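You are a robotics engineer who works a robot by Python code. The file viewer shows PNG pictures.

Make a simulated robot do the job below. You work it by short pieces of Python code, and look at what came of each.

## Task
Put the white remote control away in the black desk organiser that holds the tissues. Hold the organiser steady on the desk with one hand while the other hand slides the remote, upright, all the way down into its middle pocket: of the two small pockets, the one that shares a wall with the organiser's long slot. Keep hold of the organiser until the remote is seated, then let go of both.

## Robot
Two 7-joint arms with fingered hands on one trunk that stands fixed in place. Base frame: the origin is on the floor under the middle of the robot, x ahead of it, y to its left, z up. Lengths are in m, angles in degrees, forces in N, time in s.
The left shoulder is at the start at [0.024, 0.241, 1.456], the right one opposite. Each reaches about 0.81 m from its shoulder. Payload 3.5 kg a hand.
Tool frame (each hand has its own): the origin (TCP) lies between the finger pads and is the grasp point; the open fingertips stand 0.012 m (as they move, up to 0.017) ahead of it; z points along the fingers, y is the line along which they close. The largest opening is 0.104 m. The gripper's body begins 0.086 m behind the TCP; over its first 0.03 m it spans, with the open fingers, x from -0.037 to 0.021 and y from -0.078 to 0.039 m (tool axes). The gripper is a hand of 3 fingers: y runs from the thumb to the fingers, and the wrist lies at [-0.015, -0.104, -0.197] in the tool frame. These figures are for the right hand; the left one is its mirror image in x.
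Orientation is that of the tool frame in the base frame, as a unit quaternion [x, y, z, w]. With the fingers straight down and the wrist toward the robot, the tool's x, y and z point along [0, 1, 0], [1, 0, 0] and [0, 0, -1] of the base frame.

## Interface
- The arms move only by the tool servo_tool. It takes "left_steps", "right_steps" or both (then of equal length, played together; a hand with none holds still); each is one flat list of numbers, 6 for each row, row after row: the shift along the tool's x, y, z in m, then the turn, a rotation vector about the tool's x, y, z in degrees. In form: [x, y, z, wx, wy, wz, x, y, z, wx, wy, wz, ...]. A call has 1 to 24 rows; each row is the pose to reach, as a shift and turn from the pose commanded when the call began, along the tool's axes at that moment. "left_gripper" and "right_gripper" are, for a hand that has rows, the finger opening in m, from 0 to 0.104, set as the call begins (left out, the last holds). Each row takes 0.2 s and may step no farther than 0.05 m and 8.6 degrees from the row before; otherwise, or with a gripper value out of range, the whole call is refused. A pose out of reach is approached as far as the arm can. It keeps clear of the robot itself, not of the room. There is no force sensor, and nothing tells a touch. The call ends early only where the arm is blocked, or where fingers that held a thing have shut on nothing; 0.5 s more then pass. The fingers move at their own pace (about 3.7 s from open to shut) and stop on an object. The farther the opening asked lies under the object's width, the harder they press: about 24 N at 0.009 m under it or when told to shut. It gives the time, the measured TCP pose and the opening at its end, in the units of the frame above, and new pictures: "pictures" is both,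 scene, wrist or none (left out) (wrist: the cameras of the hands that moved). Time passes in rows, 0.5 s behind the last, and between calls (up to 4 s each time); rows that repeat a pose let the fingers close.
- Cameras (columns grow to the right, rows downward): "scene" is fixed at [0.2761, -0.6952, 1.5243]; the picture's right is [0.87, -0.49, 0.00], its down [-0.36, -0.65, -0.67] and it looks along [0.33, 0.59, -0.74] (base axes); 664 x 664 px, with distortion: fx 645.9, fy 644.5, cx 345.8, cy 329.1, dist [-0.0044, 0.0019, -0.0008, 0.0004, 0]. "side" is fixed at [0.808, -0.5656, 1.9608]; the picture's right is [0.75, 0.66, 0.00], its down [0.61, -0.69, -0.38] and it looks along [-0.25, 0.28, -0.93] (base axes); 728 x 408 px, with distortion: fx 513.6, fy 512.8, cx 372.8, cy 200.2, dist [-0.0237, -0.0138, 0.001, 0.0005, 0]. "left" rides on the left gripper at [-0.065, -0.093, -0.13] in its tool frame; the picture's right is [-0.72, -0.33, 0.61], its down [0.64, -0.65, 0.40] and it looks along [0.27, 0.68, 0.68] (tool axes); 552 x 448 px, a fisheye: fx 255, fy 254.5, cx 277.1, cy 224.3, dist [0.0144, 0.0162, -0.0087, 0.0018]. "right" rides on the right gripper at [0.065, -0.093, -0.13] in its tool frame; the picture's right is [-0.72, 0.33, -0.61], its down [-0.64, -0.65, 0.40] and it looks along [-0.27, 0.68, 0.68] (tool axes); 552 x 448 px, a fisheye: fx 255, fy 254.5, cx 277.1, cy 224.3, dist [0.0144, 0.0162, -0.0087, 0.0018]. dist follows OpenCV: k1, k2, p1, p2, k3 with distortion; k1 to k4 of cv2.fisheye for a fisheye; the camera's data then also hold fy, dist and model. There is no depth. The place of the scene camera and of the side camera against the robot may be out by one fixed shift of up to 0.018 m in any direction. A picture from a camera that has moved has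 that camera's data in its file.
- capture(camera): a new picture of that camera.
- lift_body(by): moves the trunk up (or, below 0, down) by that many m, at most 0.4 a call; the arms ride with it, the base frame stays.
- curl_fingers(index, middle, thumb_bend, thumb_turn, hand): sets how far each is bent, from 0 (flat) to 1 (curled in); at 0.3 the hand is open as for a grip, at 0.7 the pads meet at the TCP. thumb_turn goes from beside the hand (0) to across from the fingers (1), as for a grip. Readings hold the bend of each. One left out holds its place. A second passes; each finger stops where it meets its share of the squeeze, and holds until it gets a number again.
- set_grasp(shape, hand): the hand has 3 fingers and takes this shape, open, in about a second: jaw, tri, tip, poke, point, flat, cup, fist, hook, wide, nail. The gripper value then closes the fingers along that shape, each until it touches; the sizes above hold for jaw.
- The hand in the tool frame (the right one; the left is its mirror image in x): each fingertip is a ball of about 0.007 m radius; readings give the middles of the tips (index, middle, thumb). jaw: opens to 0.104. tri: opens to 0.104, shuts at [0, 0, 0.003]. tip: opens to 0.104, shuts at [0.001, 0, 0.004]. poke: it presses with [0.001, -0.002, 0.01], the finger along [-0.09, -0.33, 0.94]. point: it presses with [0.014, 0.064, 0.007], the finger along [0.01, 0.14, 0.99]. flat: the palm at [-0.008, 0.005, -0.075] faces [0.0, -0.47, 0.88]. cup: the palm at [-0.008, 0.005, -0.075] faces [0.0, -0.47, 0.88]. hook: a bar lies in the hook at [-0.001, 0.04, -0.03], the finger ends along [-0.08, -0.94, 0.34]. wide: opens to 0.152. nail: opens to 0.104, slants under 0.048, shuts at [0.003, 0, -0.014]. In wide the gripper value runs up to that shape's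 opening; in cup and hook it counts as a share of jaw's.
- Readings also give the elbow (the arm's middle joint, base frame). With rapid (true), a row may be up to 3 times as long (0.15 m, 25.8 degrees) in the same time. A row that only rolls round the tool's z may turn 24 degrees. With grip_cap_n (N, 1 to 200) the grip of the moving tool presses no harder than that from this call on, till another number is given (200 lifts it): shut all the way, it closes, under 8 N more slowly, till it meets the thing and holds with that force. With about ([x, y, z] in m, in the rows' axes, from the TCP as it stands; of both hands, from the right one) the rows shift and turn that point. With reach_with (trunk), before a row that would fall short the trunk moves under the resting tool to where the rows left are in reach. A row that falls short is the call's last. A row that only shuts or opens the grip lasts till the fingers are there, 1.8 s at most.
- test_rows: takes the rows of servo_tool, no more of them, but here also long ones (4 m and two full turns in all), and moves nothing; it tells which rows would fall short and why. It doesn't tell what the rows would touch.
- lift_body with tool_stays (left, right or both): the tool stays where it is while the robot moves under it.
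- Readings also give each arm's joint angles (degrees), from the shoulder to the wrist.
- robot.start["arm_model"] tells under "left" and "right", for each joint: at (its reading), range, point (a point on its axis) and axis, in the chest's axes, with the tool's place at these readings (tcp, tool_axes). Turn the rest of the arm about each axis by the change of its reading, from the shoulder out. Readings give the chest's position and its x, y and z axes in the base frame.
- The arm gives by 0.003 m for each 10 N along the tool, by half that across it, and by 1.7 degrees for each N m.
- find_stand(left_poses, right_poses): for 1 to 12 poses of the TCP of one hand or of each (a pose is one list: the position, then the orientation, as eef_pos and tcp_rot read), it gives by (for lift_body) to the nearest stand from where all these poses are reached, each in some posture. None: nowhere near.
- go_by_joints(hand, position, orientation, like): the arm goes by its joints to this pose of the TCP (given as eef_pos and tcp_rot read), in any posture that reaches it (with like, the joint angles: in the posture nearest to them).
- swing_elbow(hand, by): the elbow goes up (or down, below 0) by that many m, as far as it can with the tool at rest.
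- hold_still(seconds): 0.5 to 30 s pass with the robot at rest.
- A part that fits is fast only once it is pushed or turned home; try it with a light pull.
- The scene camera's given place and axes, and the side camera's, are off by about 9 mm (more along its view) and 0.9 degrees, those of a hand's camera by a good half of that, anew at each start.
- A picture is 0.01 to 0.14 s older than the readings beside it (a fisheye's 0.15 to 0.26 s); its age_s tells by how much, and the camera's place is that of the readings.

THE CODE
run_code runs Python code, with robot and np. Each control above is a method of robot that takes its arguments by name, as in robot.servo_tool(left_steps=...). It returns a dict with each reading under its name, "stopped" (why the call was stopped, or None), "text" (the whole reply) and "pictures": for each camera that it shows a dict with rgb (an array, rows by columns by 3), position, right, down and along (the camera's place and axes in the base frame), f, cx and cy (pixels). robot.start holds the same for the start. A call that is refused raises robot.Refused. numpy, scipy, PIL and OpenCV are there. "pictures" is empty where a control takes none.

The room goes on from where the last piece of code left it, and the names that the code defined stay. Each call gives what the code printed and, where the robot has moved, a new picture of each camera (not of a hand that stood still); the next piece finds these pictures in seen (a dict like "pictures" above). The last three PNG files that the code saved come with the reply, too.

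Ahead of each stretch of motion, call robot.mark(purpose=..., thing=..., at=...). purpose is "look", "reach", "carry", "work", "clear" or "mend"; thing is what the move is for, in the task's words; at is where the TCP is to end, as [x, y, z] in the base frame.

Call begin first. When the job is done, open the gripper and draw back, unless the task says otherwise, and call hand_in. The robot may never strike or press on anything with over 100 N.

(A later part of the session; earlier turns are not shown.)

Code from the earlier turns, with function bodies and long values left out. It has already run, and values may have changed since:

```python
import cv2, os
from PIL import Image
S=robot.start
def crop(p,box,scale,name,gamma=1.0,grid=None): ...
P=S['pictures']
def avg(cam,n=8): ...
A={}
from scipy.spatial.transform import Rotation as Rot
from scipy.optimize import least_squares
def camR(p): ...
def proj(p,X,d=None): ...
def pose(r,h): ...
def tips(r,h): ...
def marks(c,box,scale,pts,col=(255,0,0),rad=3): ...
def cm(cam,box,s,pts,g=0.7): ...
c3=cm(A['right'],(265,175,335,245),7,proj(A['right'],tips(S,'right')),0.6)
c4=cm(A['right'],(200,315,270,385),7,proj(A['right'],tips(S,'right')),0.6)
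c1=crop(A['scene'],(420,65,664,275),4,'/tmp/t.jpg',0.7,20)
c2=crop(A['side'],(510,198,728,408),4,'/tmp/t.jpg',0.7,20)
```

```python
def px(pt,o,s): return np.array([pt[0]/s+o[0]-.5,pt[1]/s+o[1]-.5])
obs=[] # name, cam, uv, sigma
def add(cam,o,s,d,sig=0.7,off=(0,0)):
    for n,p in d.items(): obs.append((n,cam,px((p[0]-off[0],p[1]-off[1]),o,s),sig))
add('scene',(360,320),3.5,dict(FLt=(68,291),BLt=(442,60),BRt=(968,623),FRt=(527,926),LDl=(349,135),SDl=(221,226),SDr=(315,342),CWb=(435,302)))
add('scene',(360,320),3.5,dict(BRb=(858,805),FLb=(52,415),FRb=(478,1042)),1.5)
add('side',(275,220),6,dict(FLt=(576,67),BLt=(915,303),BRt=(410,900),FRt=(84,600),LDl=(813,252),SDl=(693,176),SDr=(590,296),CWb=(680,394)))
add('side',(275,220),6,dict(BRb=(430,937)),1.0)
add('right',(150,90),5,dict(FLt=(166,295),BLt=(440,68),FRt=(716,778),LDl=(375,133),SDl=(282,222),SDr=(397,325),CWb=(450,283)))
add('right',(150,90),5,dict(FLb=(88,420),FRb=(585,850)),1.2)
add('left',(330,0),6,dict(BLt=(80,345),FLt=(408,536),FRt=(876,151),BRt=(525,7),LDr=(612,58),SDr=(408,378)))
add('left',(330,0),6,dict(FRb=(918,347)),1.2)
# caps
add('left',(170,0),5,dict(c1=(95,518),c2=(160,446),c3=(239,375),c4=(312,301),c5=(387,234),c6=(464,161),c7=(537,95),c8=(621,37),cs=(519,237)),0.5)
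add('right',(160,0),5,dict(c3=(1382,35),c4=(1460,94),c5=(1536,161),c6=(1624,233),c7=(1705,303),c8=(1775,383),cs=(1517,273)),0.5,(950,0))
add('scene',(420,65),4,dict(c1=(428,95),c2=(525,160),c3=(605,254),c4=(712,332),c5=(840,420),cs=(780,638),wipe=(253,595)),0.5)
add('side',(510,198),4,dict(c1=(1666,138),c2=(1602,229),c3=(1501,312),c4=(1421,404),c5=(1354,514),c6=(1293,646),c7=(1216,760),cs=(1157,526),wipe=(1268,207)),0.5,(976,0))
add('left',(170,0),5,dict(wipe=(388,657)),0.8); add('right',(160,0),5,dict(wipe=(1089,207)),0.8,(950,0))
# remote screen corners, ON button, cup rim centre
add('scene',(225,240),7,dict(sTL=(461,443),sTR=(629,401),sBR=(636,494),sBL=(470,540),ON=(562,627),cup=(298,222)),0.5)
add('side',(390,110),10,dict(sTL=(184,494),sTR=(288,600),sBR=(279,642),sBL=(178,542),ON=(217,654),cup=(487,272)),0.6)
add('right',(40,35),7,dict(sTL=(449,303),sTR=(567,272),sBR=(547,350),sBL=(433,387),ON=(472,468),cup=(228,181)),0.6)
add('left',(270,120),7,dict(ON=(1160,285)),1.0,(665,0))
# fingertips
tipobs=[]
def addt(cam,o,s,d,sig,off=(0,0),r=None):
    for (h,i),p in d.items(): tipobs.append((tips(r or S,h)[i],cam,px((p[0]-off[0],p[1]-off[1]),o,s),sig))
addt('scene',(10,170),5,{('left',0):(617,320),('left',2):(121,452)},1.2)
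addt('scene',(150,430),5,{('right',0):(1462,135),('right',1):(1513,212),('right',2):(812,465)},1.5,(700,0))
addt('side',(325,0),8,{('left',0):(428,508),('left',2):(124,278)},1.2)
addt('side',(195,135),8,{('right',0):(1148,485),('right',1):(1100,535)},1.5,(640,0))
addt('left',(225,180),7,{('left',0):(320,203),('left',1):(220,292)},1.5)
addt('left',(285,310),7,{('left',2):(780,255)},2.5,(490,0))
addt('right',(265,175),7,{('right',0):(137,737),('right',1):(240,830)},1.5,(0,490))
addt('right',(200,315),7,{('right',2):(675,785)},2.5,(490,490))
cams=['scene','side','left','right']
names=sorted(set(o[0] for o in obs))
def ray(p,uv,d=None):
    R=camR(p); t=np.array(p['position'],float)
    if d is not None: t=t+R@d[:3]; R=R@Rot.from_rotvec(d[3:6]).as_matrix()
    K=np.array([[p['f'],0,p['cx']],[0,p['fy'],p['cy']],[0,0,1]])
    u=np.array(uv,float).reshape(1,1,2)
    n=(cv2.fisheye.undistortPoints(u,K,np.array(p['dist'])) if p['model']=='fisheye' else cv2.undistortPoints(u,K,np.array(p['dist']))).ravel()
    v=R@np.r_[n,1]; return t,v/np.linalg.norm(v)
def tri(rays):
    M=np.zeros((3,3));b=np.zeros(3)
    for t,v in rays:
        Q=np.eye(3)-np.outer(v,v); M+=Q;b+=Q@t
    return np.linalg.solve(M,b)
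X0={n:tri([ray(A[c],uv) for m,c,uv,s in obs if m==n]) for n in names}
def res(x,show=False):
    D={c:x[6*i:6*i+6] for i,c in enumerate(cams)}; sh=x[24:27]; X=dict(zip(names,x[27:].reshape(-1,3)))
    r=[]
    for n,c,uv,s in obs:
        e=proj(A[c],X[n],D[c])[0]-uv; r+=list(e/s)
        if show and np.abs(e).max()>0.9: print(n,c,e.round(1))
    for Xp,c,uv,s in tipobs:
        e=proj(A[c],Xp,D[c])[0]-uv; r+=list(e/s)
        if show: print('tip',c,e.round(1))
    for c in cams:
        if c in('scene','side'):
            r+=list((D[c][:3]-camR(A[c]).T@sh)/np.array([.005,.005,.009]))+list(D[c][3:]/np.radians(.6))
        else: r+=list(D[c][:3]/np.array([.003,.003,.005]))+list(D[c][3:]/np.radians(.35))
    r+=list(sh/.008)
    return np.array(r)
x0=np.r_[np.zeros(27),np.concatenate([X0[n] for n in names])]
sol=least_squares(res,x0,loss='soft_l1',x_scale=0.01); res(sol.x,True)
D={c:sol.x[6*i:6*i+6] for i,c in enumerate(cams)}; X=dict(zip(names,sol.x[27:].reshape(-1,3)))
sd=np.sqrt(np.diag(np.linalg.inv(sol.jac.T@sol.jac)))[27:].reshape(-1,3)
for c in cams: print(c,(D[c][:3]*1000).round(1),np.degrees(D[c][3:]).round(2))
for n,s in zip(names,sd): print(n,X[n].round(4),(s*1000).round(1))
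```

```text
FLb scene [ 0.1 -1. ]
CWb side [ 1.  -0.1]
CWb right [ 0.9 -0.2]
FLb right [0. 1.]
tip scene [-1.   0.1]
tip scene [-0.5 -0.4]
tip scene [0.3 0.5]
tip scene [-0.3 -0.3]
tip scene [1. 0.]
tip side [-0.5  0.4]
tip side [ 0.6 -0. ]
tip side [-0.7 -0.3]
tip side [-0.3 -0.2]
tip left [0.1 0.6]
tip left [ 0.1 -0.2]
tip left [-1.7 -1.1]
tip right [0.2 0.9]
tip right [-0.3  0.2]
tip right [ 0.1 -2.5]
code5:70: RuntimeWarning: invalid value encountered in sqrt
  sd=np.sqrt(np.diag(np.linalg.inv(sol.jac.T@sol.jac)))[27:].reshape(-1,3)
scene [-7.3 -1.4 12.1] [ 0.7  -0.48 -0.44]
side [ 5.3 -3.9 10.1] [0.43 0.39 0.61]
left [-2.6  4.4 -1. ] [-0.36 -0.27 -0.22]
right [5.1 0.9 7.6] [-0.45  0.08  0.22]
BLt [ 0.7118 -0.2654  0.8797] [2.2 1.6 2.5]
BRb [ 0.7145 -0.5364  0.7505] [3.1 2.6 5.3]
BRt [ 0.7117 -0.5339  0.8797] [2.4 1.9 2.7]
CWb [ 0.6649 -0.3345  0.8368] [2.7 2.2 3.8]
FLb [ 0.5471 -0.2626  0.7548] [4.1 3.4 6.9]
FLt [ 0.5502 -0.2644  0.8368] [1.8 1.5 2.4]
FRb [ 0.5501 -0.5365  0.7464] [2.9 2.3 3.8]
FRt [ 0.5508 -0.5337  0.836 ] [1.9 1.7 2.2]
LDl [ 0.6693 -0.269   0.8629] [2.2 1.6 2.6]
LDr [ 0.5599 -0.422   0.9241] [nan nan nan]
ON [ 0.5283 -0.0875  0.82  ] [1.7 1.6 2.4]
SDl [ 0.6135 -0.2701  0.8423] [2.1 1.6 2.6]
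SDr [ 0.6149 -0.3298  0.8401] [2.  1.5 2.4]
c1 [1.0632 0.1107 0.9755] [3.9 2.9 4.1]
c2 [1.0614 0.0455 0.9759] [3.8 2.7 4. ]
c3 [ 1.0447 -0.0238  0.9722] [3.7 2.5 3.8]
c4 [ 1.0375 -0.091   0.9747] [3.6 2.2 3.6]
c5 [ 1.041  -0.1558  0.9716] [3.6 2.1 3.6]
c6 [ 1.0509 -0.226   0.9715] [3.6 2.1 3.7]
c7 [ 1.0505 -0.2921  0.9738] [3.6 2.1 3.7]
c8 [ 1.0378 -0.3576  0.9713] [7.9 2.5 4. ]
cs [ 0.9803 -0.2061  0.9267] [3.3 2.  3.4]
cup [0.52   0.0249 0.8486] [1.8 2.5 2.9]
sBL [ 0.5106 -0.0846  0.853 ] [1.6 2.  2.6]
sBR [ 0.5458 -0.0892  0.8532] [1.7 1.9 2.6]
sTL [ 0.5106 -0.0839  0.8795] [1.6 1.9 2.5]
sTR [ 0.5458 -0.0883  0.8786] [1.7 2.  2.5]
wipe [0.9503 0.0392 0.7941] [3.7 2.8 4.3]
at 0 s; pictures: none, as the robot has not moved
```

```python
def hit(c,uv,z,p=None):
    t,v=ray(p or A[c],uv,D[c]); return t+v*(z-t[2])/v[2]
# pocket floor corners seen from side
for p in [(595,155),(722,262)]:
    for z in (0.752,0.756,0.76,0.77,0.78): print(p,z,hit('side',px(p,(275,220),6),z).round(4))
def rbox(c,yaw,w,t,h,rc=0.007,re=0.003,R=None):
    pts=[]
    for sx in(-1,1):
      for sz in(-1,1):
        for a in np.linspace(0,np.pi/2,5):
          for sy in(-1,1):
            for b in np.linspace(0,np.pi/2,3):
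                rr=rc-re+re*np.cos(b)
                pts.append([sx*(w/2-rc+rr*np.cos(a)),sy*(t/2-re+re*np.sin(b)),sz*(h/2-rc+rr*np.sin(a))])
    if R is None: R=Rot.from_euler('z',yaw,degrees=True).as_matrix()
    return np.array(pts)@R.T+c
def drawhull(img,box,s,uv,col=(255,0,0)):
    q=((uv-np.array(box[:2])+.5)*s).astype(np.float32)
    hh=cv2.convexHull(q); cv2.polylines(img,[np.round(hh).astype(np.int32)],True,col,1); return img
boxes=dict(scene=(270,275,340,370),side=(380,120,450,215),left=(298,115,368,210),right=(70,50,140,145))
def showrem(pts):
    Image.fromarray(np.hstack([drawhull(crop(A[c],boxes[c],7,'/tmp/t.jpg',0.7,10),boxes[c],7,proj(A[c],pts,D[c])) for c in cams])).save('a.png')
showrem(rbox([0.5295,-0.0765,0.8215],-7.3,0.048,0.02,0.143))
def Rtool(yaw,pitch=0,roll=0):
    # yaw: heading of tool y; pitch>0: fingers tilt forward (towards tool y); roll about tool y
    R0=np.array([[0,1,0],[1,0,0],[0,0,-1.]]).T
    return Rot.from_euler('z',yaw,degrees=True).as_matrix()@R0@Rot.from_euler('Y',roll,degrees=True).as_matrix()@Rot.from_euler('X',-pitch,degrees=True).as_matrix()
def pq(p,R): return [float(a) for a in list(p)+list(Rot.from_matrix(R).as_quat())]
print(Rtool(0,20)[:,2])
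for nm,kw in [('L pick',dict(left_poses=[pq([0.53,-0.076,0.875],Rtool(-7))])),
              ('L put -90',dict(left_poses=[pq([0.64,-0.30,0.88],Rtool(-90))])),
              ('L put 0',dict(left_poses=[pq([0.64,-0.30,0.88],Rtool(0))])),
              ('L put -90 p30',dict(left_poses=[pq([0.64,-0.30,0.88],Rtool(-90,30))])),
              ('L put -45 p45',dict(left_poses=[pq([0.64,-0.30,0.88],Rtool(-45,45))])),
              ('L hold',dict(left_poses=[pq([0.55,-0.30,0.82],Rtool(0))])),
              ('L hold -90',dict(left_poses=[pq([0.58,-0.265,0.82],Rtool(-90))])),
              ('R pick',dict(right_poses=[pq([0.53,-0.076,0.875],Rtool(-7))])),
              ('R pick83',dict(right_poses=[pq([0.53,-0.076,0.875],Rtool(83))])),
              ('R put 0',dict(right_poses=[pq([0.64,-0.30,0.88],Rtool(0))])),
              ('R put 90',dict(right_poses=[pq([0.64,-0.30,0.88],Rtool(90))])),
              ('R hold',dict(right_poses=[pq([0.69,-0.534,0.85],Rtool(90))])),
             ]:
    r=robot.find_stand(**kw); print(nm,r['text'])
```

```text
(595, 155) 0.752 [ 0.5626 -0.2666  0.752 ]
(595, 155) 0.756 [ 0.5634 -0.2676  0.756 ]
(595, 155) 0.76 [ 0.5643 -0.2686  0.76  ]
(595, 155) 0.77 [ 0.5663 -0.271   0.77  ]
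(595, 155) 0.78 [ 0.5683 -0.2734  0.78  ]
(722, 262) 0.752 [ 0.6306 -0.2673  0.752 ]
(722, 262) 0.756 [ 0.6311 -0.2682  0.756 ]
(722, 262) 0.76 [ 0.6317 -0.2692  0.76  ]
(722, 262) 0.77 [ 0.6332 -0.2716  0.77  ]
(722, 262) 0.78 [ 0.6347 -0.274   0.78  ]
[ 0.34202014  0.         -0.93969262]
L pick by: -0.3
L put -90 by: None
L put 0 by: None
L put -90 p30 by: None
L put -45 p45 by: -0.5
L hold by: None
L hold -90 by: None
R pick by: -0.2
R pick83 by: -0.3
R put 0 by: -0.3
R put 90 by: -0.5
R hold by: None
at 0 s; pictures: scene, side, a.png
```

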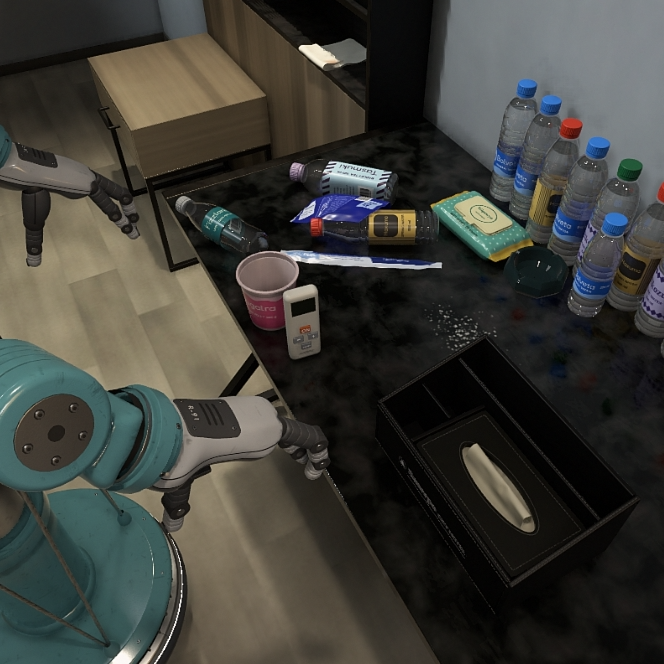

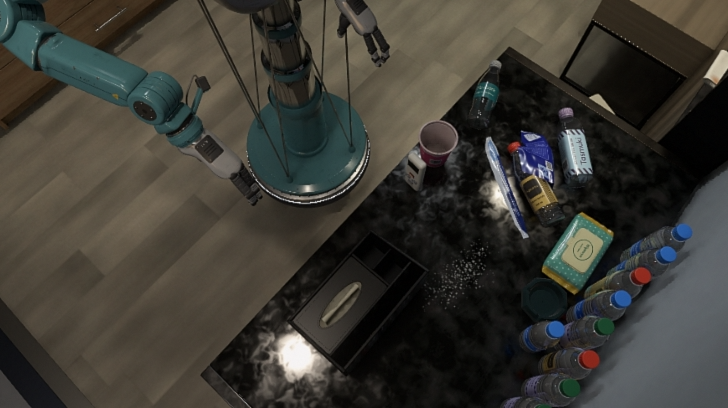

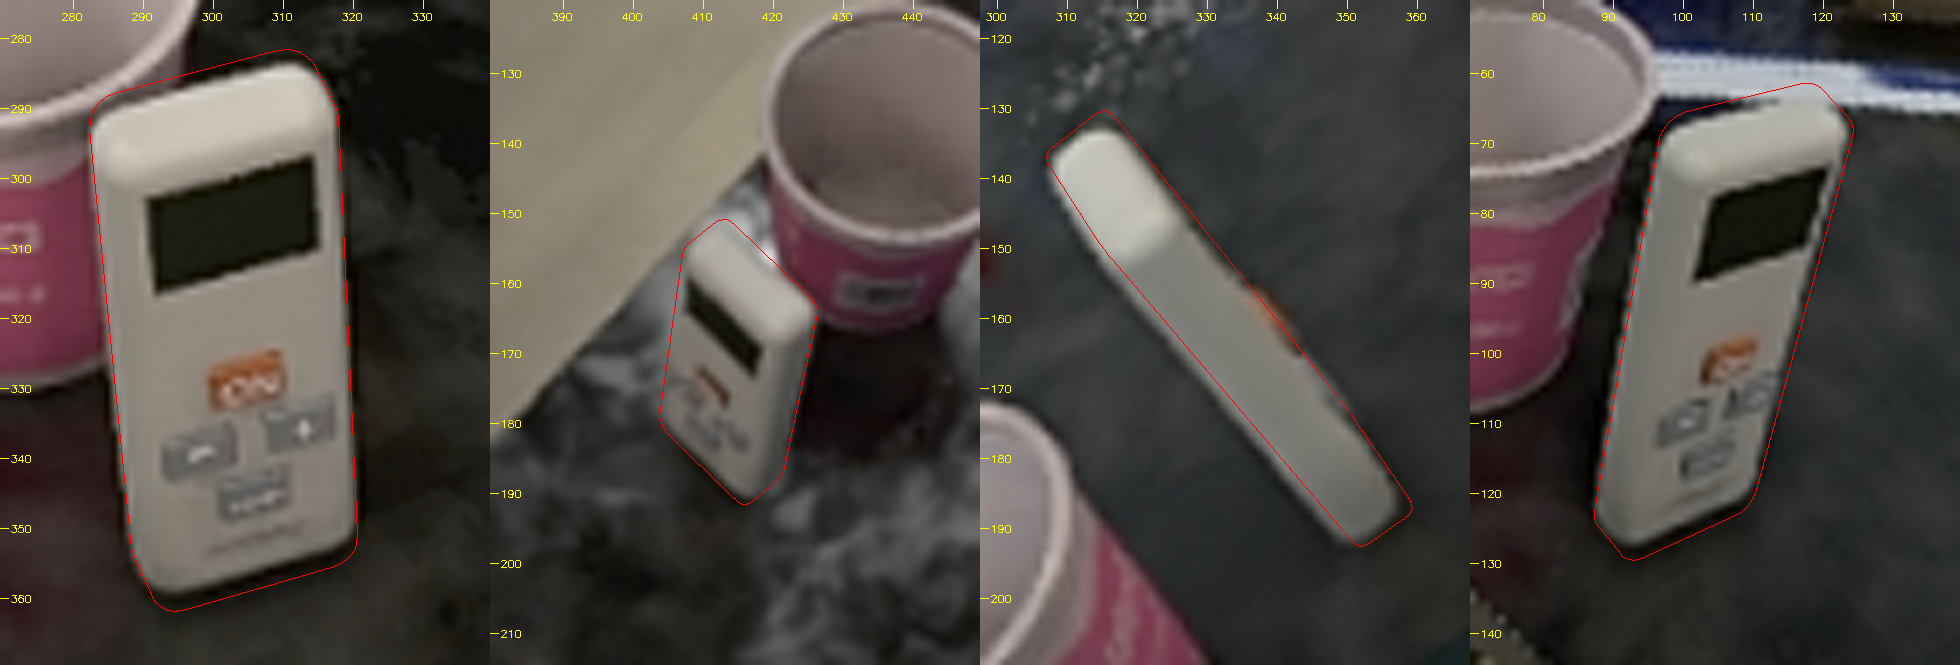

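```python
from scipy.ndimage import map_coordinates
from scipy.spatial import ConvexHull
def edgepts(p,uv,rng=3.5,step=1.5,mind=12):
    g=np.asarray(p['rgb'],float).mean(2)
    H=ConvexHull(uv); V=uv[H.vertices]; V=np.vstack([V,V[:1]])
    L=np.r_[0,np.cumsum(np.linalg.norm(np.diff(V,axis=0),axis=1))]; out=[]
    for s in np.arange(0,L[-1],step):
        i=np.searchsorted(L,s,'right')-1; d=(V[i+1]-V[i])/(L[i+1]-L[i]); q=V[i]+d*(s-L[i]); n=np.array([d[1],-d[0]])
        ts=np.arange(-rng,rng,0.1); pr=map_coordinates(g,[q[1]+ts*n[1],q[0]+ts*n[0]],order=3)
        gr=-np.gradient(pr,0.1); k=gr.argmax()
        if gr[k]>mind and 2<k<len(ts)-3: out.append(q+ts[k]*n)
    return np.array(out)
def hulld(uv,E):
    eq=ConvexHull(uv).equations; return (E@eq[:,:2].T+eq[:,2]).max(1)
th=np.array([0.5295,-0.0755,0.8215,-7.3,0.048,0.02,0.140,0.009,0.005])
mk=lambda t:rbox(t[:3],t[3],t[4],t[5],t[6],t[7],t[8])
for it in range(2):
    E={c:edgepts(A[c],proj(A[c],mk(th),D[c]),rng=3 if it==0 else 1.8) for c in cams}
    f=lambda t:np.concatenate([hulld(proj(A[c],mk(t),D[c]),E[c]) for c in cams])
    s=least_squares(f,th,loss='soft_l1',f_scale=0.3,x_scale=[.001]*3+[1]+[.001]*5); th=s.x; print(th.round(4),np.abs(s.fun).mean())
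showrem(mk(th)); REM=th.copy()
AM=S['arm_model']
def fk(h,q,allp=False):
    m=AM[h]; R=np.eye(3); t=np.zeros(3); pts=[]
    for i in range(7):
        a=np.array(m['axis'][i]); a/=np.linalg.norm(a); p=np.array(m['point'][i])
        pts.append(R@p+t)
        Ri=Rot.from_rotvec(a*np.radians(q[i]-m['at'][i])).as_matrix()
        t=R@(p-Ri@p)+t; R=R@Ri
    T=R@np.array(m['tcp'])+t; RR=R@np.array(m['tool_axes']).T
    return (T,RR,np.array(pts)) if allp else (T,RR)
for h in ['left','right']:
    T,RR,pts=fk(h,[0,0,0,0,0,0,0],True); print(T.round(3),RR.round(2),pts.round(3))
    T,RR,pts=fk(h,AM[h]['at'],True); print('wrist in tool',((pts[5:]-T)@RR).round(3))
    print([ (e,np.linalg.norm(np.subtract(*fk(h,[0,0,0,e,0,0,0],True)[2][[5,1]])).round(3)) for e in (2,10,20,30,40,50,60)])
def rows_from(p0,R0,poses):
    out=[]
    for p,R in poses: out+=list(R0.T@(np.array(p)-p0))+list(Rot.from_matrix(R0.T@R).as_rotvec(degrees=True))
    return [float(a) for a in out]
r=robot.test_rows(left_steps=rows_from(*pose(S,'left'),[([0.64,-0.30,0.88],Rtool(-45,45))])); print(r)
```

```text
[ 5.3010e-01 -7.4600e-02  8.2050e-01 -7.5376e+00  5.0300e-02  2.1000e-02
  1.3680e-01  7.8000e-03  7.4000e-03] 0.3290916572914227
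[ 5.3020e-01 -7.4500e-02  8.2040e-01 -7.5857e+00  5.0400e-02  2.0900e-02
  1.3700e-01  8.2000e-03  7.5000e-03] 0.2502773250184305
[-0.015  0.225 -0.8  ] [[ 0.   0.8 -0.6]
 [ 1.  -0.   0. ]
 [ 0.  -0.6 -0.8]] [[ 0.02   0.174  0.   ]
 [ 0.02   0.24   0.   ]
 [ 0.02   0.241 -0.09 ]
 [ 0.049  0.241 -0.302]
 [ 0.02   0.241 -0.391]
 [ 0.02   0.241 -0.58 ]
 [ 0.02   0.241 -0.635]]
wrist in tool [[ 0.015 -0.104 -0.197]
 [ 0.015 -0.071 -0.153]]
[(2, np.float64(0.581)), (10, np.float64(0.583)), (20, np.float64(0.581)), (30, np.float64(0.575)), (40, np.float64(0.565)), (50, np.float64(0.55)), (60, np.float64(0.531))]
[-0.015 -0.225 -0.8  ] [[-0.   0.8 -0.6]
 [ 1.  -0.  -0. ]
 [-0.  -0.6 -0.8]] [[ 0.02  -0.174  0.   ]
 [ 0.02  -0.24   0.   ]
 [ 0.02  -0.241 -0.09 ]
 [ 0.049 -0.24  -0.302]
 [ 0.02  -0.241 -0.391]
 [ 0.02  -0.241 -0.58 ]
 [ 0.02  -0.241 -0.635]]
wrist in tool [[-0.015 -0.105 -0.197]
 [-0.015 -0.071 -0.153]]
[(2, np.float64(0.581)), (10, np.float64(0.583)), (20, np.float64(0.581)), (30, np.float64(0.575)), (40, np.float64(0.565)), (50, np.float64(0.55)), (60, np.float64(0.531))]
{'stopped': None, 'text': "left hand would fall short: row 1 (row 1: the arm would meet the robot's body; short by 0.236 m and 30.0 degrees; the last pose is in reach with the trunk moved by -0.45 m; with reach_with the robot looks for a place from which the rows are in reach)\nleft fingertips at the last pose, as now bent (base frame): [[0.666, -0.336, 0.917], [0.679, -0.325, 0.917], [0.611, -0.273, 0.835]]", 'left hand would fall short': "row 1 (row 1: the arm would meet the robot's body; short by 0.236 m and 30.0 degrees; the last pose is in reach with the trunk moved by -0.45 m; with reach_with the robot looks for a place from which the rows are in reach)", 'left fingertips at the last pose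, as now bent (base frame)': [[0.666, -0.336, 0.917], [0.679, -0.325, 0.917], [0.611, -0.273, 0.835]], 'pictures': {}}
at 0 s; pictures: scene, side, a.png
```

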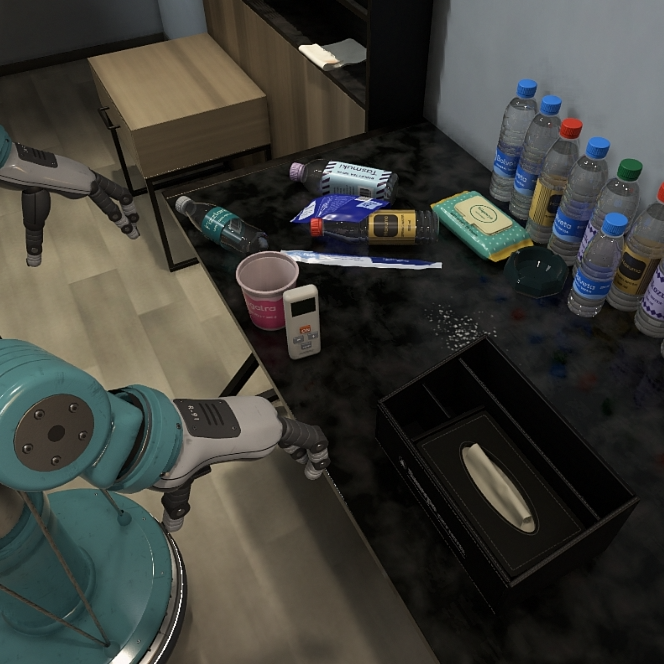

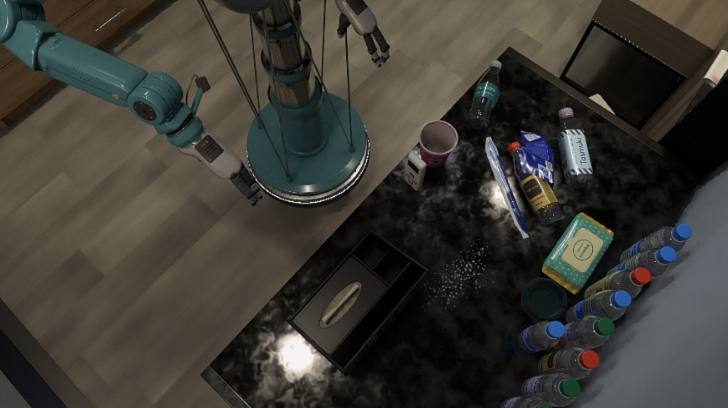

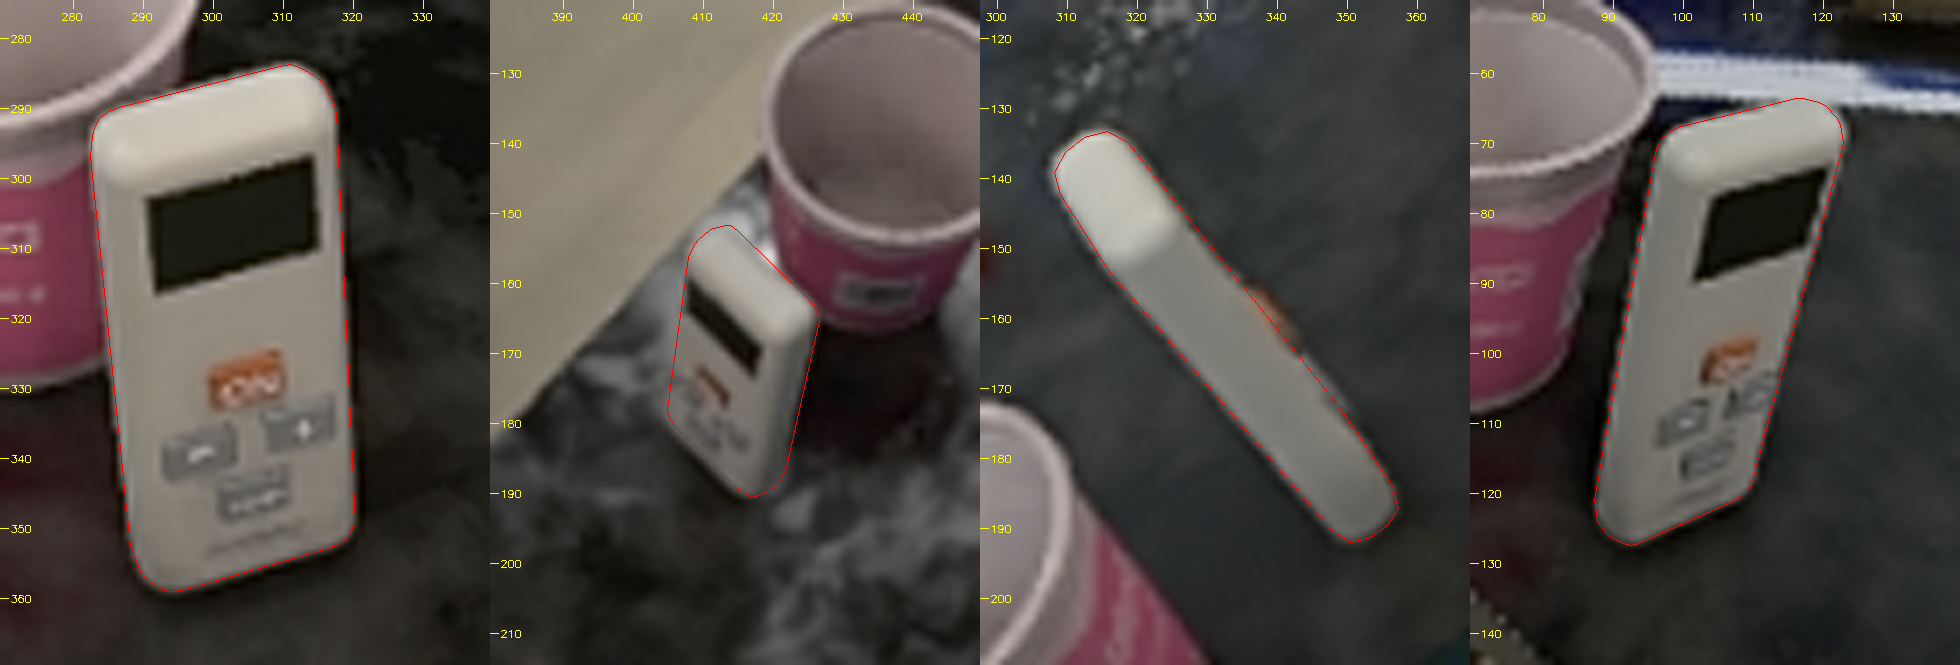

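```python
import time
WL=np.array([0.015,-0.104,-0.197]); WR=np.array([-0.015,-0.104,-0.197])
def fs(w,R):
    r=robot.find_stand(left_poses=[pq(np.array(w)-R@WL,R)]); return r['by']
t0=time.time()
R=Rtool(0,45)
for z in (1.15,1.05,0.95):
    print(z,[(round(x,2),fs([x,0.24,z],R)) for x in np.arange(0.54,0.80,0.02).tolist()], time.time()-t0)
```

```text
1.15 [(0.54, -0.3), (0.56, -0.4), (0.58, -0.4), (0.6, -0.5), (0.62, -0.5), (0.64, -0.5), (0.66, -0.5), (0.68, -0.5), (0.7, None), (0.72, None), (0.74, None), (0.76, None), (0.78, None)] 1.9478158950805664
1.05 [(0.54, -0.3), (0.56, -0.4), (0.58, -0.4), (0.6, -0.5), (0.62, -0.5), (0.64, -0.5), (0.66, -0.5), (0.68, -0.5), (0.7, -0.5), (0.72, None), (0.74, None), (0.76, None), (0.78, None)] 3.671818733215332
0.95 [(0.54, -0.4), (0.56, -0.4), (0.58, -0.5), (0.6, -0.5), (0.62, -0.5), (0.64, -0.5), (0.66, -0.5), (0.68, -0.5), (0.7, -0.5), (0.72, None), (0.74, None), (0.76, None), (0.78, None)] 5.376410007476807
at 0 s; pictures: scene, side
```

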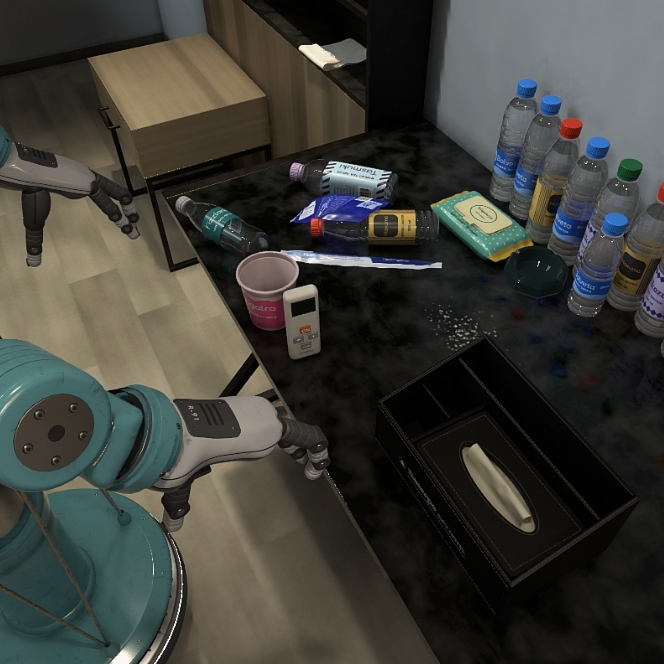

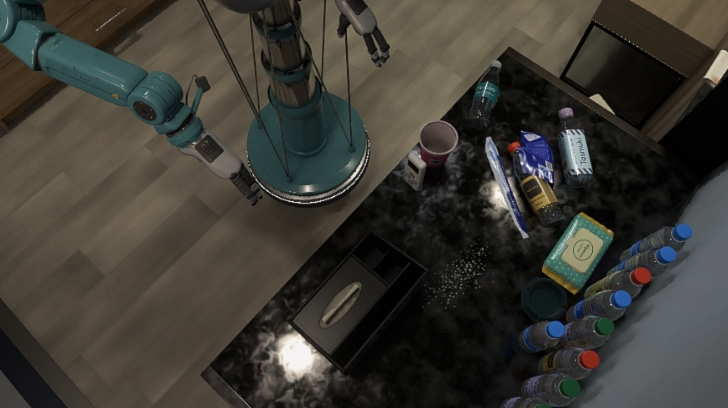

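```python
import re
def tr(w,R):
    r=robot.test_rows(left_steps=rows_from(*pose(S,'left'),[(np.array(w)-R@WL,R)]))
    m=re.search(r'trunk moved by (-?[\d.]+)',r['text']); return float(m.group(1)) if m else (0 if 'would fall short' not in r['text'] else None)
def bis(fn,level,c,d,R,lo=0.4,hi=0.9):
    for i in range(8):
        m=(lo+hi)/2; b=fn(c+m*d,R)
        if b is not None and b>=level-1e-6: lo=m
        else: hi=m
    return c+lo*d
t0=time.time()
for level in (-0.3,-0.4,-0.5):
    pts=[]
    for el in (-5,-20,-40,-60):
        d=np.array([np.cos(np.radians(el)),0,np.sin(np.radians(el))])
        pts.append(bis(fs,level,np.array([0.05,0.24,1.05]),d,Rtool(0,45+el)))
    pts=np.array(pts)
    s=least_squares(lambda c:np.hypot(pts[:,0]-c[0],pts[:,2]-c[1])-0.583,[0,1.1]); print(level,s.x.round(3),s.fun.round(3),time.time()-t0)
print([(round(x,2),tr([x,0.24,1.03],Rtool(0,45))) for x in np.arange(0.58,0.80,0.02).tolist()], time.time()-t0)
```

```text
-0.3 [-0.011  1.224] [-0.003  0.004  0.    -0.001] 4.560891151428223
-0.4 [0.022 1.121] [-0.006  0.005  0.006 -0.006] 9.010487079620361
-0.5 [0.136 0.964] [-0.003  0.002  0.003 -0.003] 13.228018522262573
[(0.58, -0.3), (0.6, -0.3), (0.62, -0.35), (0.64, -0.4), (0.66, -0.4), (0.68, -0.45), (0.7, -0.5), (0.72, -0.45), (0.74, -0.5), (0.76, None), (0.78, None), (0.8, None)] 20.60593295097351
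at 0 s; pictures: scene, side
```

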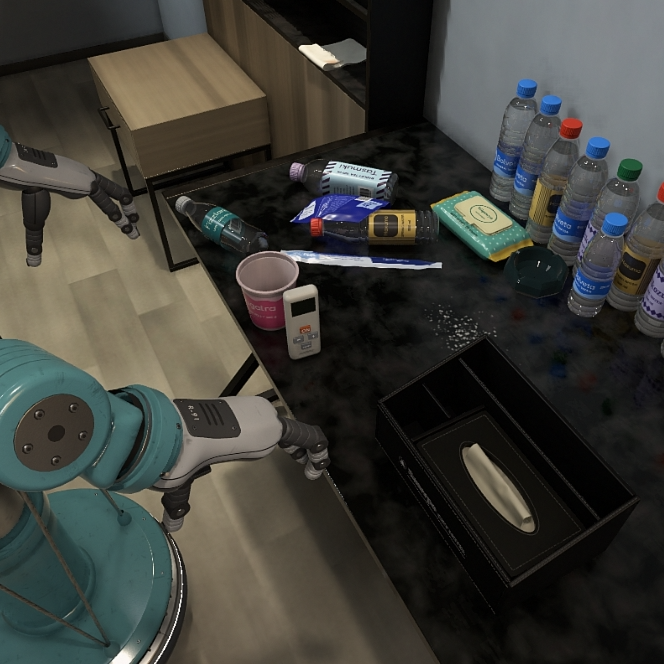

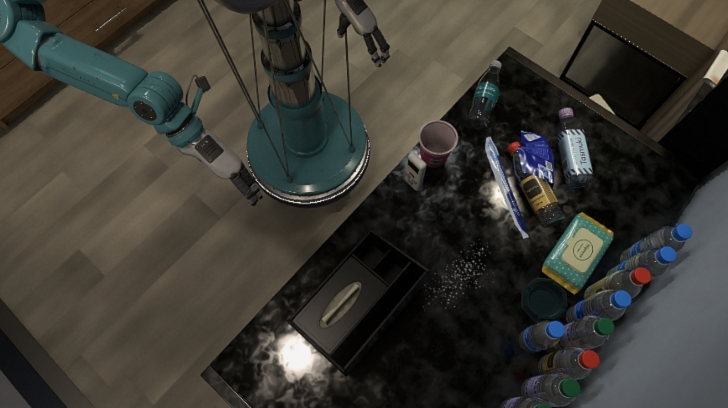

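```python
def Rgrasp(head,tilt,pitch=0):
    # head: heading of tool y (horizontal); tilt: tool z from straight down toward heading-90
    y=np.array([np.cos(np.radians(head)),np.sin(np.radians(head)),0]); f=np.array([y[1],-y[0],0])
    z=f*np.sin(np.radians(tilt))+np.array([0,0,-1])*np.cos(np.radians(tilt))
    R=np.array([np.cross(y,z),y,z]).T
    return R@Rot.from_euler('X',-pitch,degrees=True).as_matrix()
def trp(h,p,R):
    r=robot.test_rows(**{h+'_steps':rows_from(*pose(S,h),[(np.array(p),R)])})
    m=re.search(r'trunk moved by (-?[\d.]+)',r['text']); return float(m.group(1)) if m else (0 if 'would fall short' not in r['text'] else r['text'][:150])
for tilt in (20,30,35,40,45,50,55,60,70):
    pk=([0.528,-0.074,0.876],Rgrasp(82.4,tilt)); hi=([0.637,-0.298,1.005],Rgrasp(0,tilt)); lo=([0.637,-0.298,0.881],Rgrasp(0,tilt))
    print(tilt,[robot.find_stand(left_poses=[pq(*a)])['by'] for a in (pk,hi,lo)],
          robot.find_stand(left_poses=[pq(*a) for a in (pk,hi,lo)],right_poses=[pq([0.691,-0.48,0.859],Rtool(0))]*3)['by'],
          [trp('left',*a) for a in (pk,hi,lo)])
tL,RL=pose(S,'left')
for n,a,b in [('iMCP',(420,95),(335,275)),('iPIP',(527,228),(378,405)),('iDIP',(584,292),(405,475)),('mMCP',(440,50),(398,235)),('mPIP',(580,144),(483,385)),('mDIP',(616,237),(485,462))]:
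    Q=tri([ray(A['scene'],px(a,(10,170),5),D['scene']),ray(A['side'],px(b,(325,0),8),D['side'])]); print(n,(RL.T@(Q-tL)).round(3))
# lid height, tissue top
for n,a,b in [('lid stitch BR',(773,735),(327,782)),('oval centre',(487,588),(393,508)),('tissue top L',(405,435),(492,398)),('tissue top R',(585,690),(292,598))]:
    print(n,tri([ray(A['scene'],px(a,(360,320),3.5),D['scene']),ray(A['side'],px(b,(275,220),6),D['side'])]).round(4))
print('desk',hit('side',(201,374),0.751),hit('side',(509,46),0.751),hit('scene',(163,194),0.751))
```

```text
20 [-0.5, None, None] None [-0.35, "left hand would fall short: row 1 (row 1: the arm would meet the robot's body; short by 0.203 m and 9.0 degrees; no clear posture reaches the last pos", "left hand would fall short: row 1 (row 1: the arm would meet the robot's body; short by 0.242 m and 10.0 degrees; no clear posture reaches the last po"]
30 [-0.5, None, None] None [-0.3, "left hand would fall short: row 1 (row 1: the arm would meet the robot's body; short by 0.187 m and 12.0 degrees; no clear posture reaches the last po", 'left hand would fall short: row 1 (row 1: the arm is stretched; short by 0.23 m and 14.0 degrees; no clear posture reaches the last pose from here; wi']
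35 [-0.5, None, None] None [-0.3, "left hand would fall short: row 1 (row 1: the arm would meet the robot's body; short by 0.18 m and 14.0 degrees; no clear posture reaches the last pos", "left hand would fall short: row 1 (row 1: the arm would meet the robot's body; short by 0.239 m and 17.0 degrees; no clear posture reaches the last po"]
40 [-0.5, None, -0.5] None [-0.25, "left hand would fall short: row 1 (row 1: the arm would meet the robot's body; short by 0.174 m and 15.0 degrees; no clear posture reaches the last po", -0.5]
45 [-0.4, None, -0.5] None [-0.25, "left hand would fall short: row 1 (row 1: the arm would meet the robot's body; short by 0.169 m and 17.0 degrees; no clear posture reaches the last po", -0.5]
50 [-0.4, None, -0.5] None [-0.25, -0.4, -0.5]
55 [-0.4, -0.5, -0.5] -0.5 [-0.35, -0.35, -0.45]
60 [None, -0.5, -0.5] None [-0.55, -0.45, -0.45]
70 [None, -0.5, -0.5] None [-0.25, -0.4, -0.45]
iMCP [-0.011  0.031 -0.077]
iPIP [-0.01   0.044 -0.033]
iDIP [-0.008  0.053 -0.009]
mMCP [ 0.007  0.038 -0.078]
mPIP [ 0.011  0.064 -0.038]
mDIP [ 0.011  0.066 -0.009]
lid stitch BR [ 0.6589 -0.5224  0.8348]
oval centre [ 0.6116 -0.4361  0.8335]
tissue top L [ 0.6144 -0.3836  0.8518]
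tissue top R [ 0.6088 -0.4851  0.8491]
desk [ 0.46771086 -0.74625926  0.751     ] [0.46343691 0.45107763 0.751     ] [0.46579501 0.44058262 0.751     ]
at 0 s; pictures: scene, side
```

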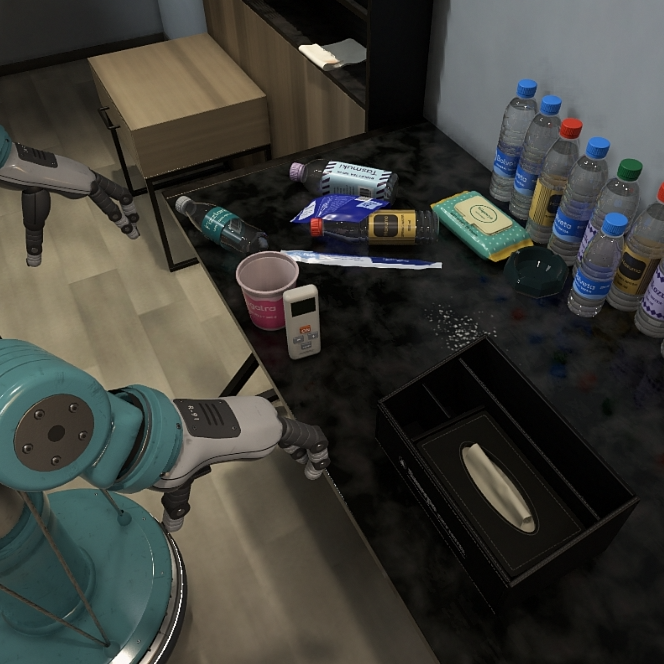

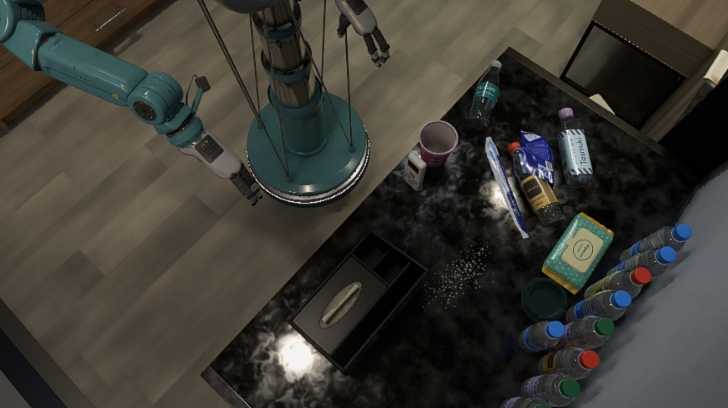

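```python
t0=time.time()
def Rdir(el): return Rtool(0,53+el)
for el in (45,30,15,0,-15,-30,-45,-60):
    d=np.array([np.cos(np.radians(el)),0,np.sin(np.radians(el))])
    w=bis(fs,-0.6,np.array([0.1,0.24,1.0]),d,Rdir(el)); w2=bis(tr,-0.6,np.array([0.1,0.24,1.0]),d,Rdir(el))
    print(el,w.round(3),fs(w,Rdir(el)),w2.round(3),tr(w2,Rdir(el)),round(time.time()-t0))
    if time.time()-t0>50: break
crop(A['side'],(0,0,420,230),3,'a.png',0.6,20);
```

```text
45 [0.578 0.24  1.478] 0.0 [0.604 0.24  1.504] 0 5
30 [0.616 0.24  1.298] -0.3 [0.643 0.24  1.313] -0.3 11
15 [0.677 0.24  1.155] -0.5 [0.709 0.24  1.163] -0.55 17
0 [0.715 0.24  1.   ] -0.5 [0.764 0.24  1.   ] -0.55 22
-15 [0.705 0.24  0.838] -0.5 [0.767 0.24  0.821] -0.55 28
-30 [0.649 0.24  0.683] -0.5 [0.714 0.24  0.646] -0.55 33
-45 [0.549 0.24  0.551] -0.5 [0.608 0.24  0.492] -0.55 39
-60 [0.414 0.24  0.456] -0.5 [0.458 0.24  0.38 ] -0.55 45
at 0 s; pictures: scene, side, a.png
```

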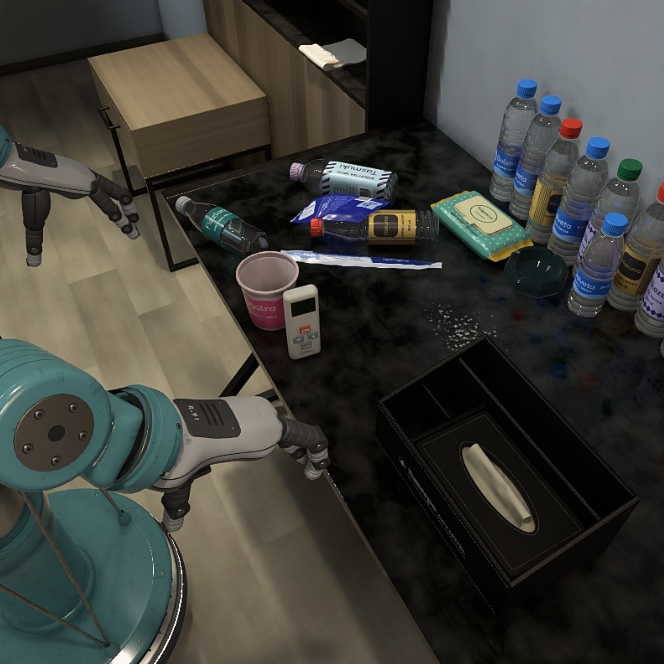

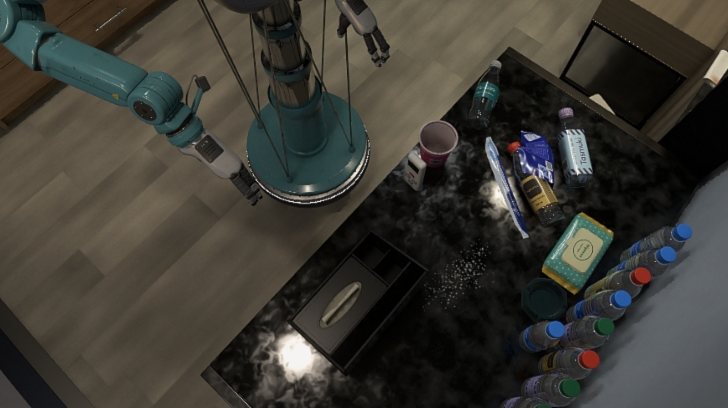

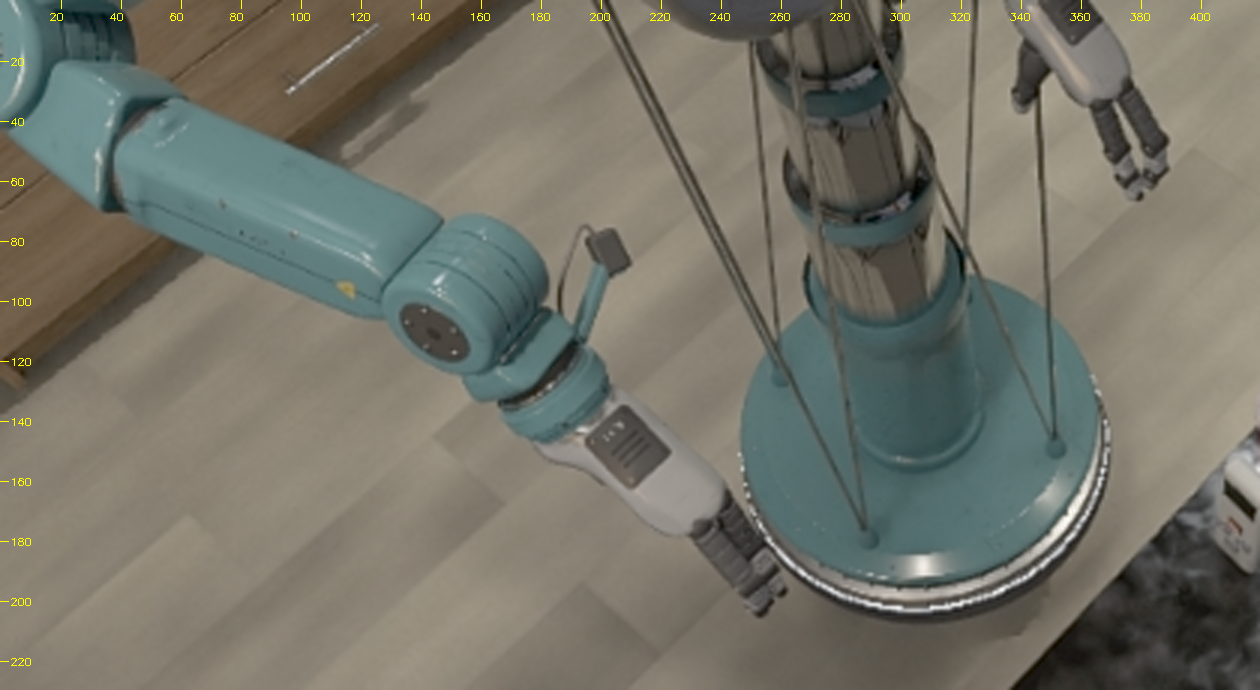

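```python
def chest(by,sx,bow):
    Rc=Rot.from_euler('y',bow,degrees=True).as_matrix(); return np.array([sx,0,1.456+by])-Rc@np.array([0.02,0,0]),Rc
def chest_of(r): return np.array(r['chest position']),np.array(r['chest axes']).T
def ik(h,p,R,ch,q0,elz=None,wreg=1e-5):
    c,Rc=ch; pl=Rc.T@(np.array(p)-c); Rl=Rc.T@R; rg=np.array(AM[h]['range'])
    def f(q):
        T,RR,pts=fk(h,q,True)
        e=list(T-pl)+list(0.2*Rot.from_matrix(RR.T@Rl).as_rotvec())+list(wreg*(q-q0))
        if elz is not None: e.append(0.02*((Rc@pts[3]+c)[2]-elz))
        return e
    s=least_squares(f,np.clip(q0,rg[:,0]+.1,rg[:,1]-.1),bounds=(rg[:,0],rg[:,1]),max_nfev=60)
    T,RR,pts=fk(h,s.x,True); return s.x,np.linalg.norm(s.fun[:6]),Rc@pts[3]+c,Rc@pts[5]+c
qL=np.array(S['left_joint angles'])
np.set_printoptions(suppress=True,linewidth=160)
for nm,p,R,ch in [('pick -0.3',[0.528,-0.074,0.876],Rgrasp(82.4,50),chest(-.3,.024,0.7)),
                  ('pick -0.4',[0.528,-0.074,0.876],Rgrasp(82.4,50),chest(-.4,.06,7)),
                  ('pick -0.5',[0.528,-0.074,0.876],Rgrasp(82.4,50),chest(-.5,.165,25)),
                  ('hi -0.5',[0.637,-0.298,1.0],Rgrasp(0,50),chest(-.5,.165,25)),
                  ('lo -0.5',[0.637,-0.298,0.88],Rgrasp(0,50),chest(-.5,.165,25))]:
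    for dz in (-0.25,-0.1,0.0,0.1):
        q,e,el,w=ik('left',p,R,ch,qL,ch[0][2]+dz); print(nm,q.round(0),round(e,4),el.round(3),w.round(3))
for tilt in (45,50,55):
  for dz in (0.25,0.3,0.35):
    r=robot.test_rows(left_steps=rows_from(*pose(S,'left'),[(np.array([0.528,-0.074,0.876+dz]),Rgrasp(82.4,tilt))])); print(tilt,dz,r['text'].split('\n')[0][:230])
```

```text
pick -0.3 [  51.  -23.  -70.   55.  -19. -105.  158.] 0.0002 [0.237 0.098 0.995] [ 0.355 -0.156  0.991]
pick -0.3 [  65.  -21.  -91.   54.   10. -107.  172.] 0.0 [0.268 0.106 1.036] [ 0.355 -0.156  0.991]
pick -0.3 [  65.  -21.  -91.   54.   10. -107.  172.] 0.0001 [0.268 0.106 1.037] [ 0.355 -0.156  0.991]
pick -0.3 [  65.  -21.  -91.   54.   10. -106.  172.] 0.0001 [0.268 0.106 1.037] [ 0.355 -0.156  0.991]
pick -0.4 [  51.  -23.  -57.   79.  -39. -115.  136.] 0.0157 [0.256 0.1   0.873] [ 0.351 -0.139  0.982]
pick -0.4 [  51.  -23.  -57.   79.  -39. -115.  136.] 0.0157 [0.256 0.1   0.873] [ 0.351 -0.139  0.982]
pick -0.4 [  51.  -23.  -57.   79.  -39. -115.  136.] 0.0157 [0.256 0.1   0.873] [ 0.351 -0.139  0.982]
pick -0.4 [  51.  -23.  -57.   79.  -39. -115.  136.] 0.0157 [0.256 0.1   0.873] [ 0.351 -0.139  0.982]
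pick -0.5 [  52.  -23.  -63.  112.  -65. -115.  112.] 0.0702 [0.298 0.099 0.723] [ 0.334 -0.092  0.924]
pick -0.5 [  52.  -23.  -63.  112.  -65. -115.  112.] 0.0702 [0.298 0.099 0.723] [ 0.334 -0.092  0.924]
pick -0.5 [  52.  -23.  -63.  112.  -65. -115.  112.] 0.0702 [0.298 0.099 0.723] [ 0.334 -0.092  0.924]
pick -0.5 [  52.  -23.  -63.  112.  -65. -115.  112.] 0.0702 [0.298 0.099 0.723] [ 0.334 -0.092  0.924]
hi -0.5 [123. -23. -62.  50.  52. -61.  92.] 0.0005 [0.428 0.099 1.006] [ 0.532 -0.137  1.115]
hi -0.5 [123. -23. -62.  50.  53. -60.  92.] 0.0002 [0.428 0.099 1.007] [ 0.532 -0.137  1.115]
hi -0.5 [123. -23. -62.  50.  53. -60.  92.] 0.0001 [0.428 0.099 1.008] [ 0.533 -0.137  1.115]
hi -0.5 [132. -20. -79.  50.  69. -52.  97.] 0.0 [0.425 0.11  1.042] [ 0.533 -0.137  1.115]
lo -0.5 [ 98. -23. -56.  61.  28. -61.  90.] 0.0002 [0.426 0.101 0.893] [ 0.532 -0.137  0.995]
lo -0.5 [ 98. -23. -56.  61.  29. -61.  90.] 0.0 [0.426 0.101 0.893] [ 0.533 -0.137  0.995]
lo -0.5 [113. -17. -78.  61.  46. -51. 105.] 0.0 [0.445 0.125 0.95 ] [ 0.533 -0.137  0.995]
lo -0.5 [ 134.  -18. -109.   61.   69.  -32.  123.] 0.0 [0.43  0.12  1.039] [ 0.533 -0.137  0.995]
45 0.25 left hand would fall short: row 1 (row 1: joint 2 at its end (1 is at the shoulder); short by 0.008 m and 3.0 degrees; the last pose is in reach with the trunk moved by -0.1 m; with reach_with the robot looks for a place from whic
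45 0.3 every row is in reach
45 0.35 every row is in reach
50 0.25 every row is in reach
50 0.3 every row is in reach
50 0.35 every row is in reach
55 0.25 left hand would fall short: row 1 (row 1: the arm would meet the robot's body; short by 0.015 m and 5.0 degrees; the last pose is in reach with the trunk moved by -0.05 m; with reach_with the robot looks for a place from which the
55 0.3 every row is in reach
55 0.35 every row is in reach
at 0 s; pictures: scene, side
```

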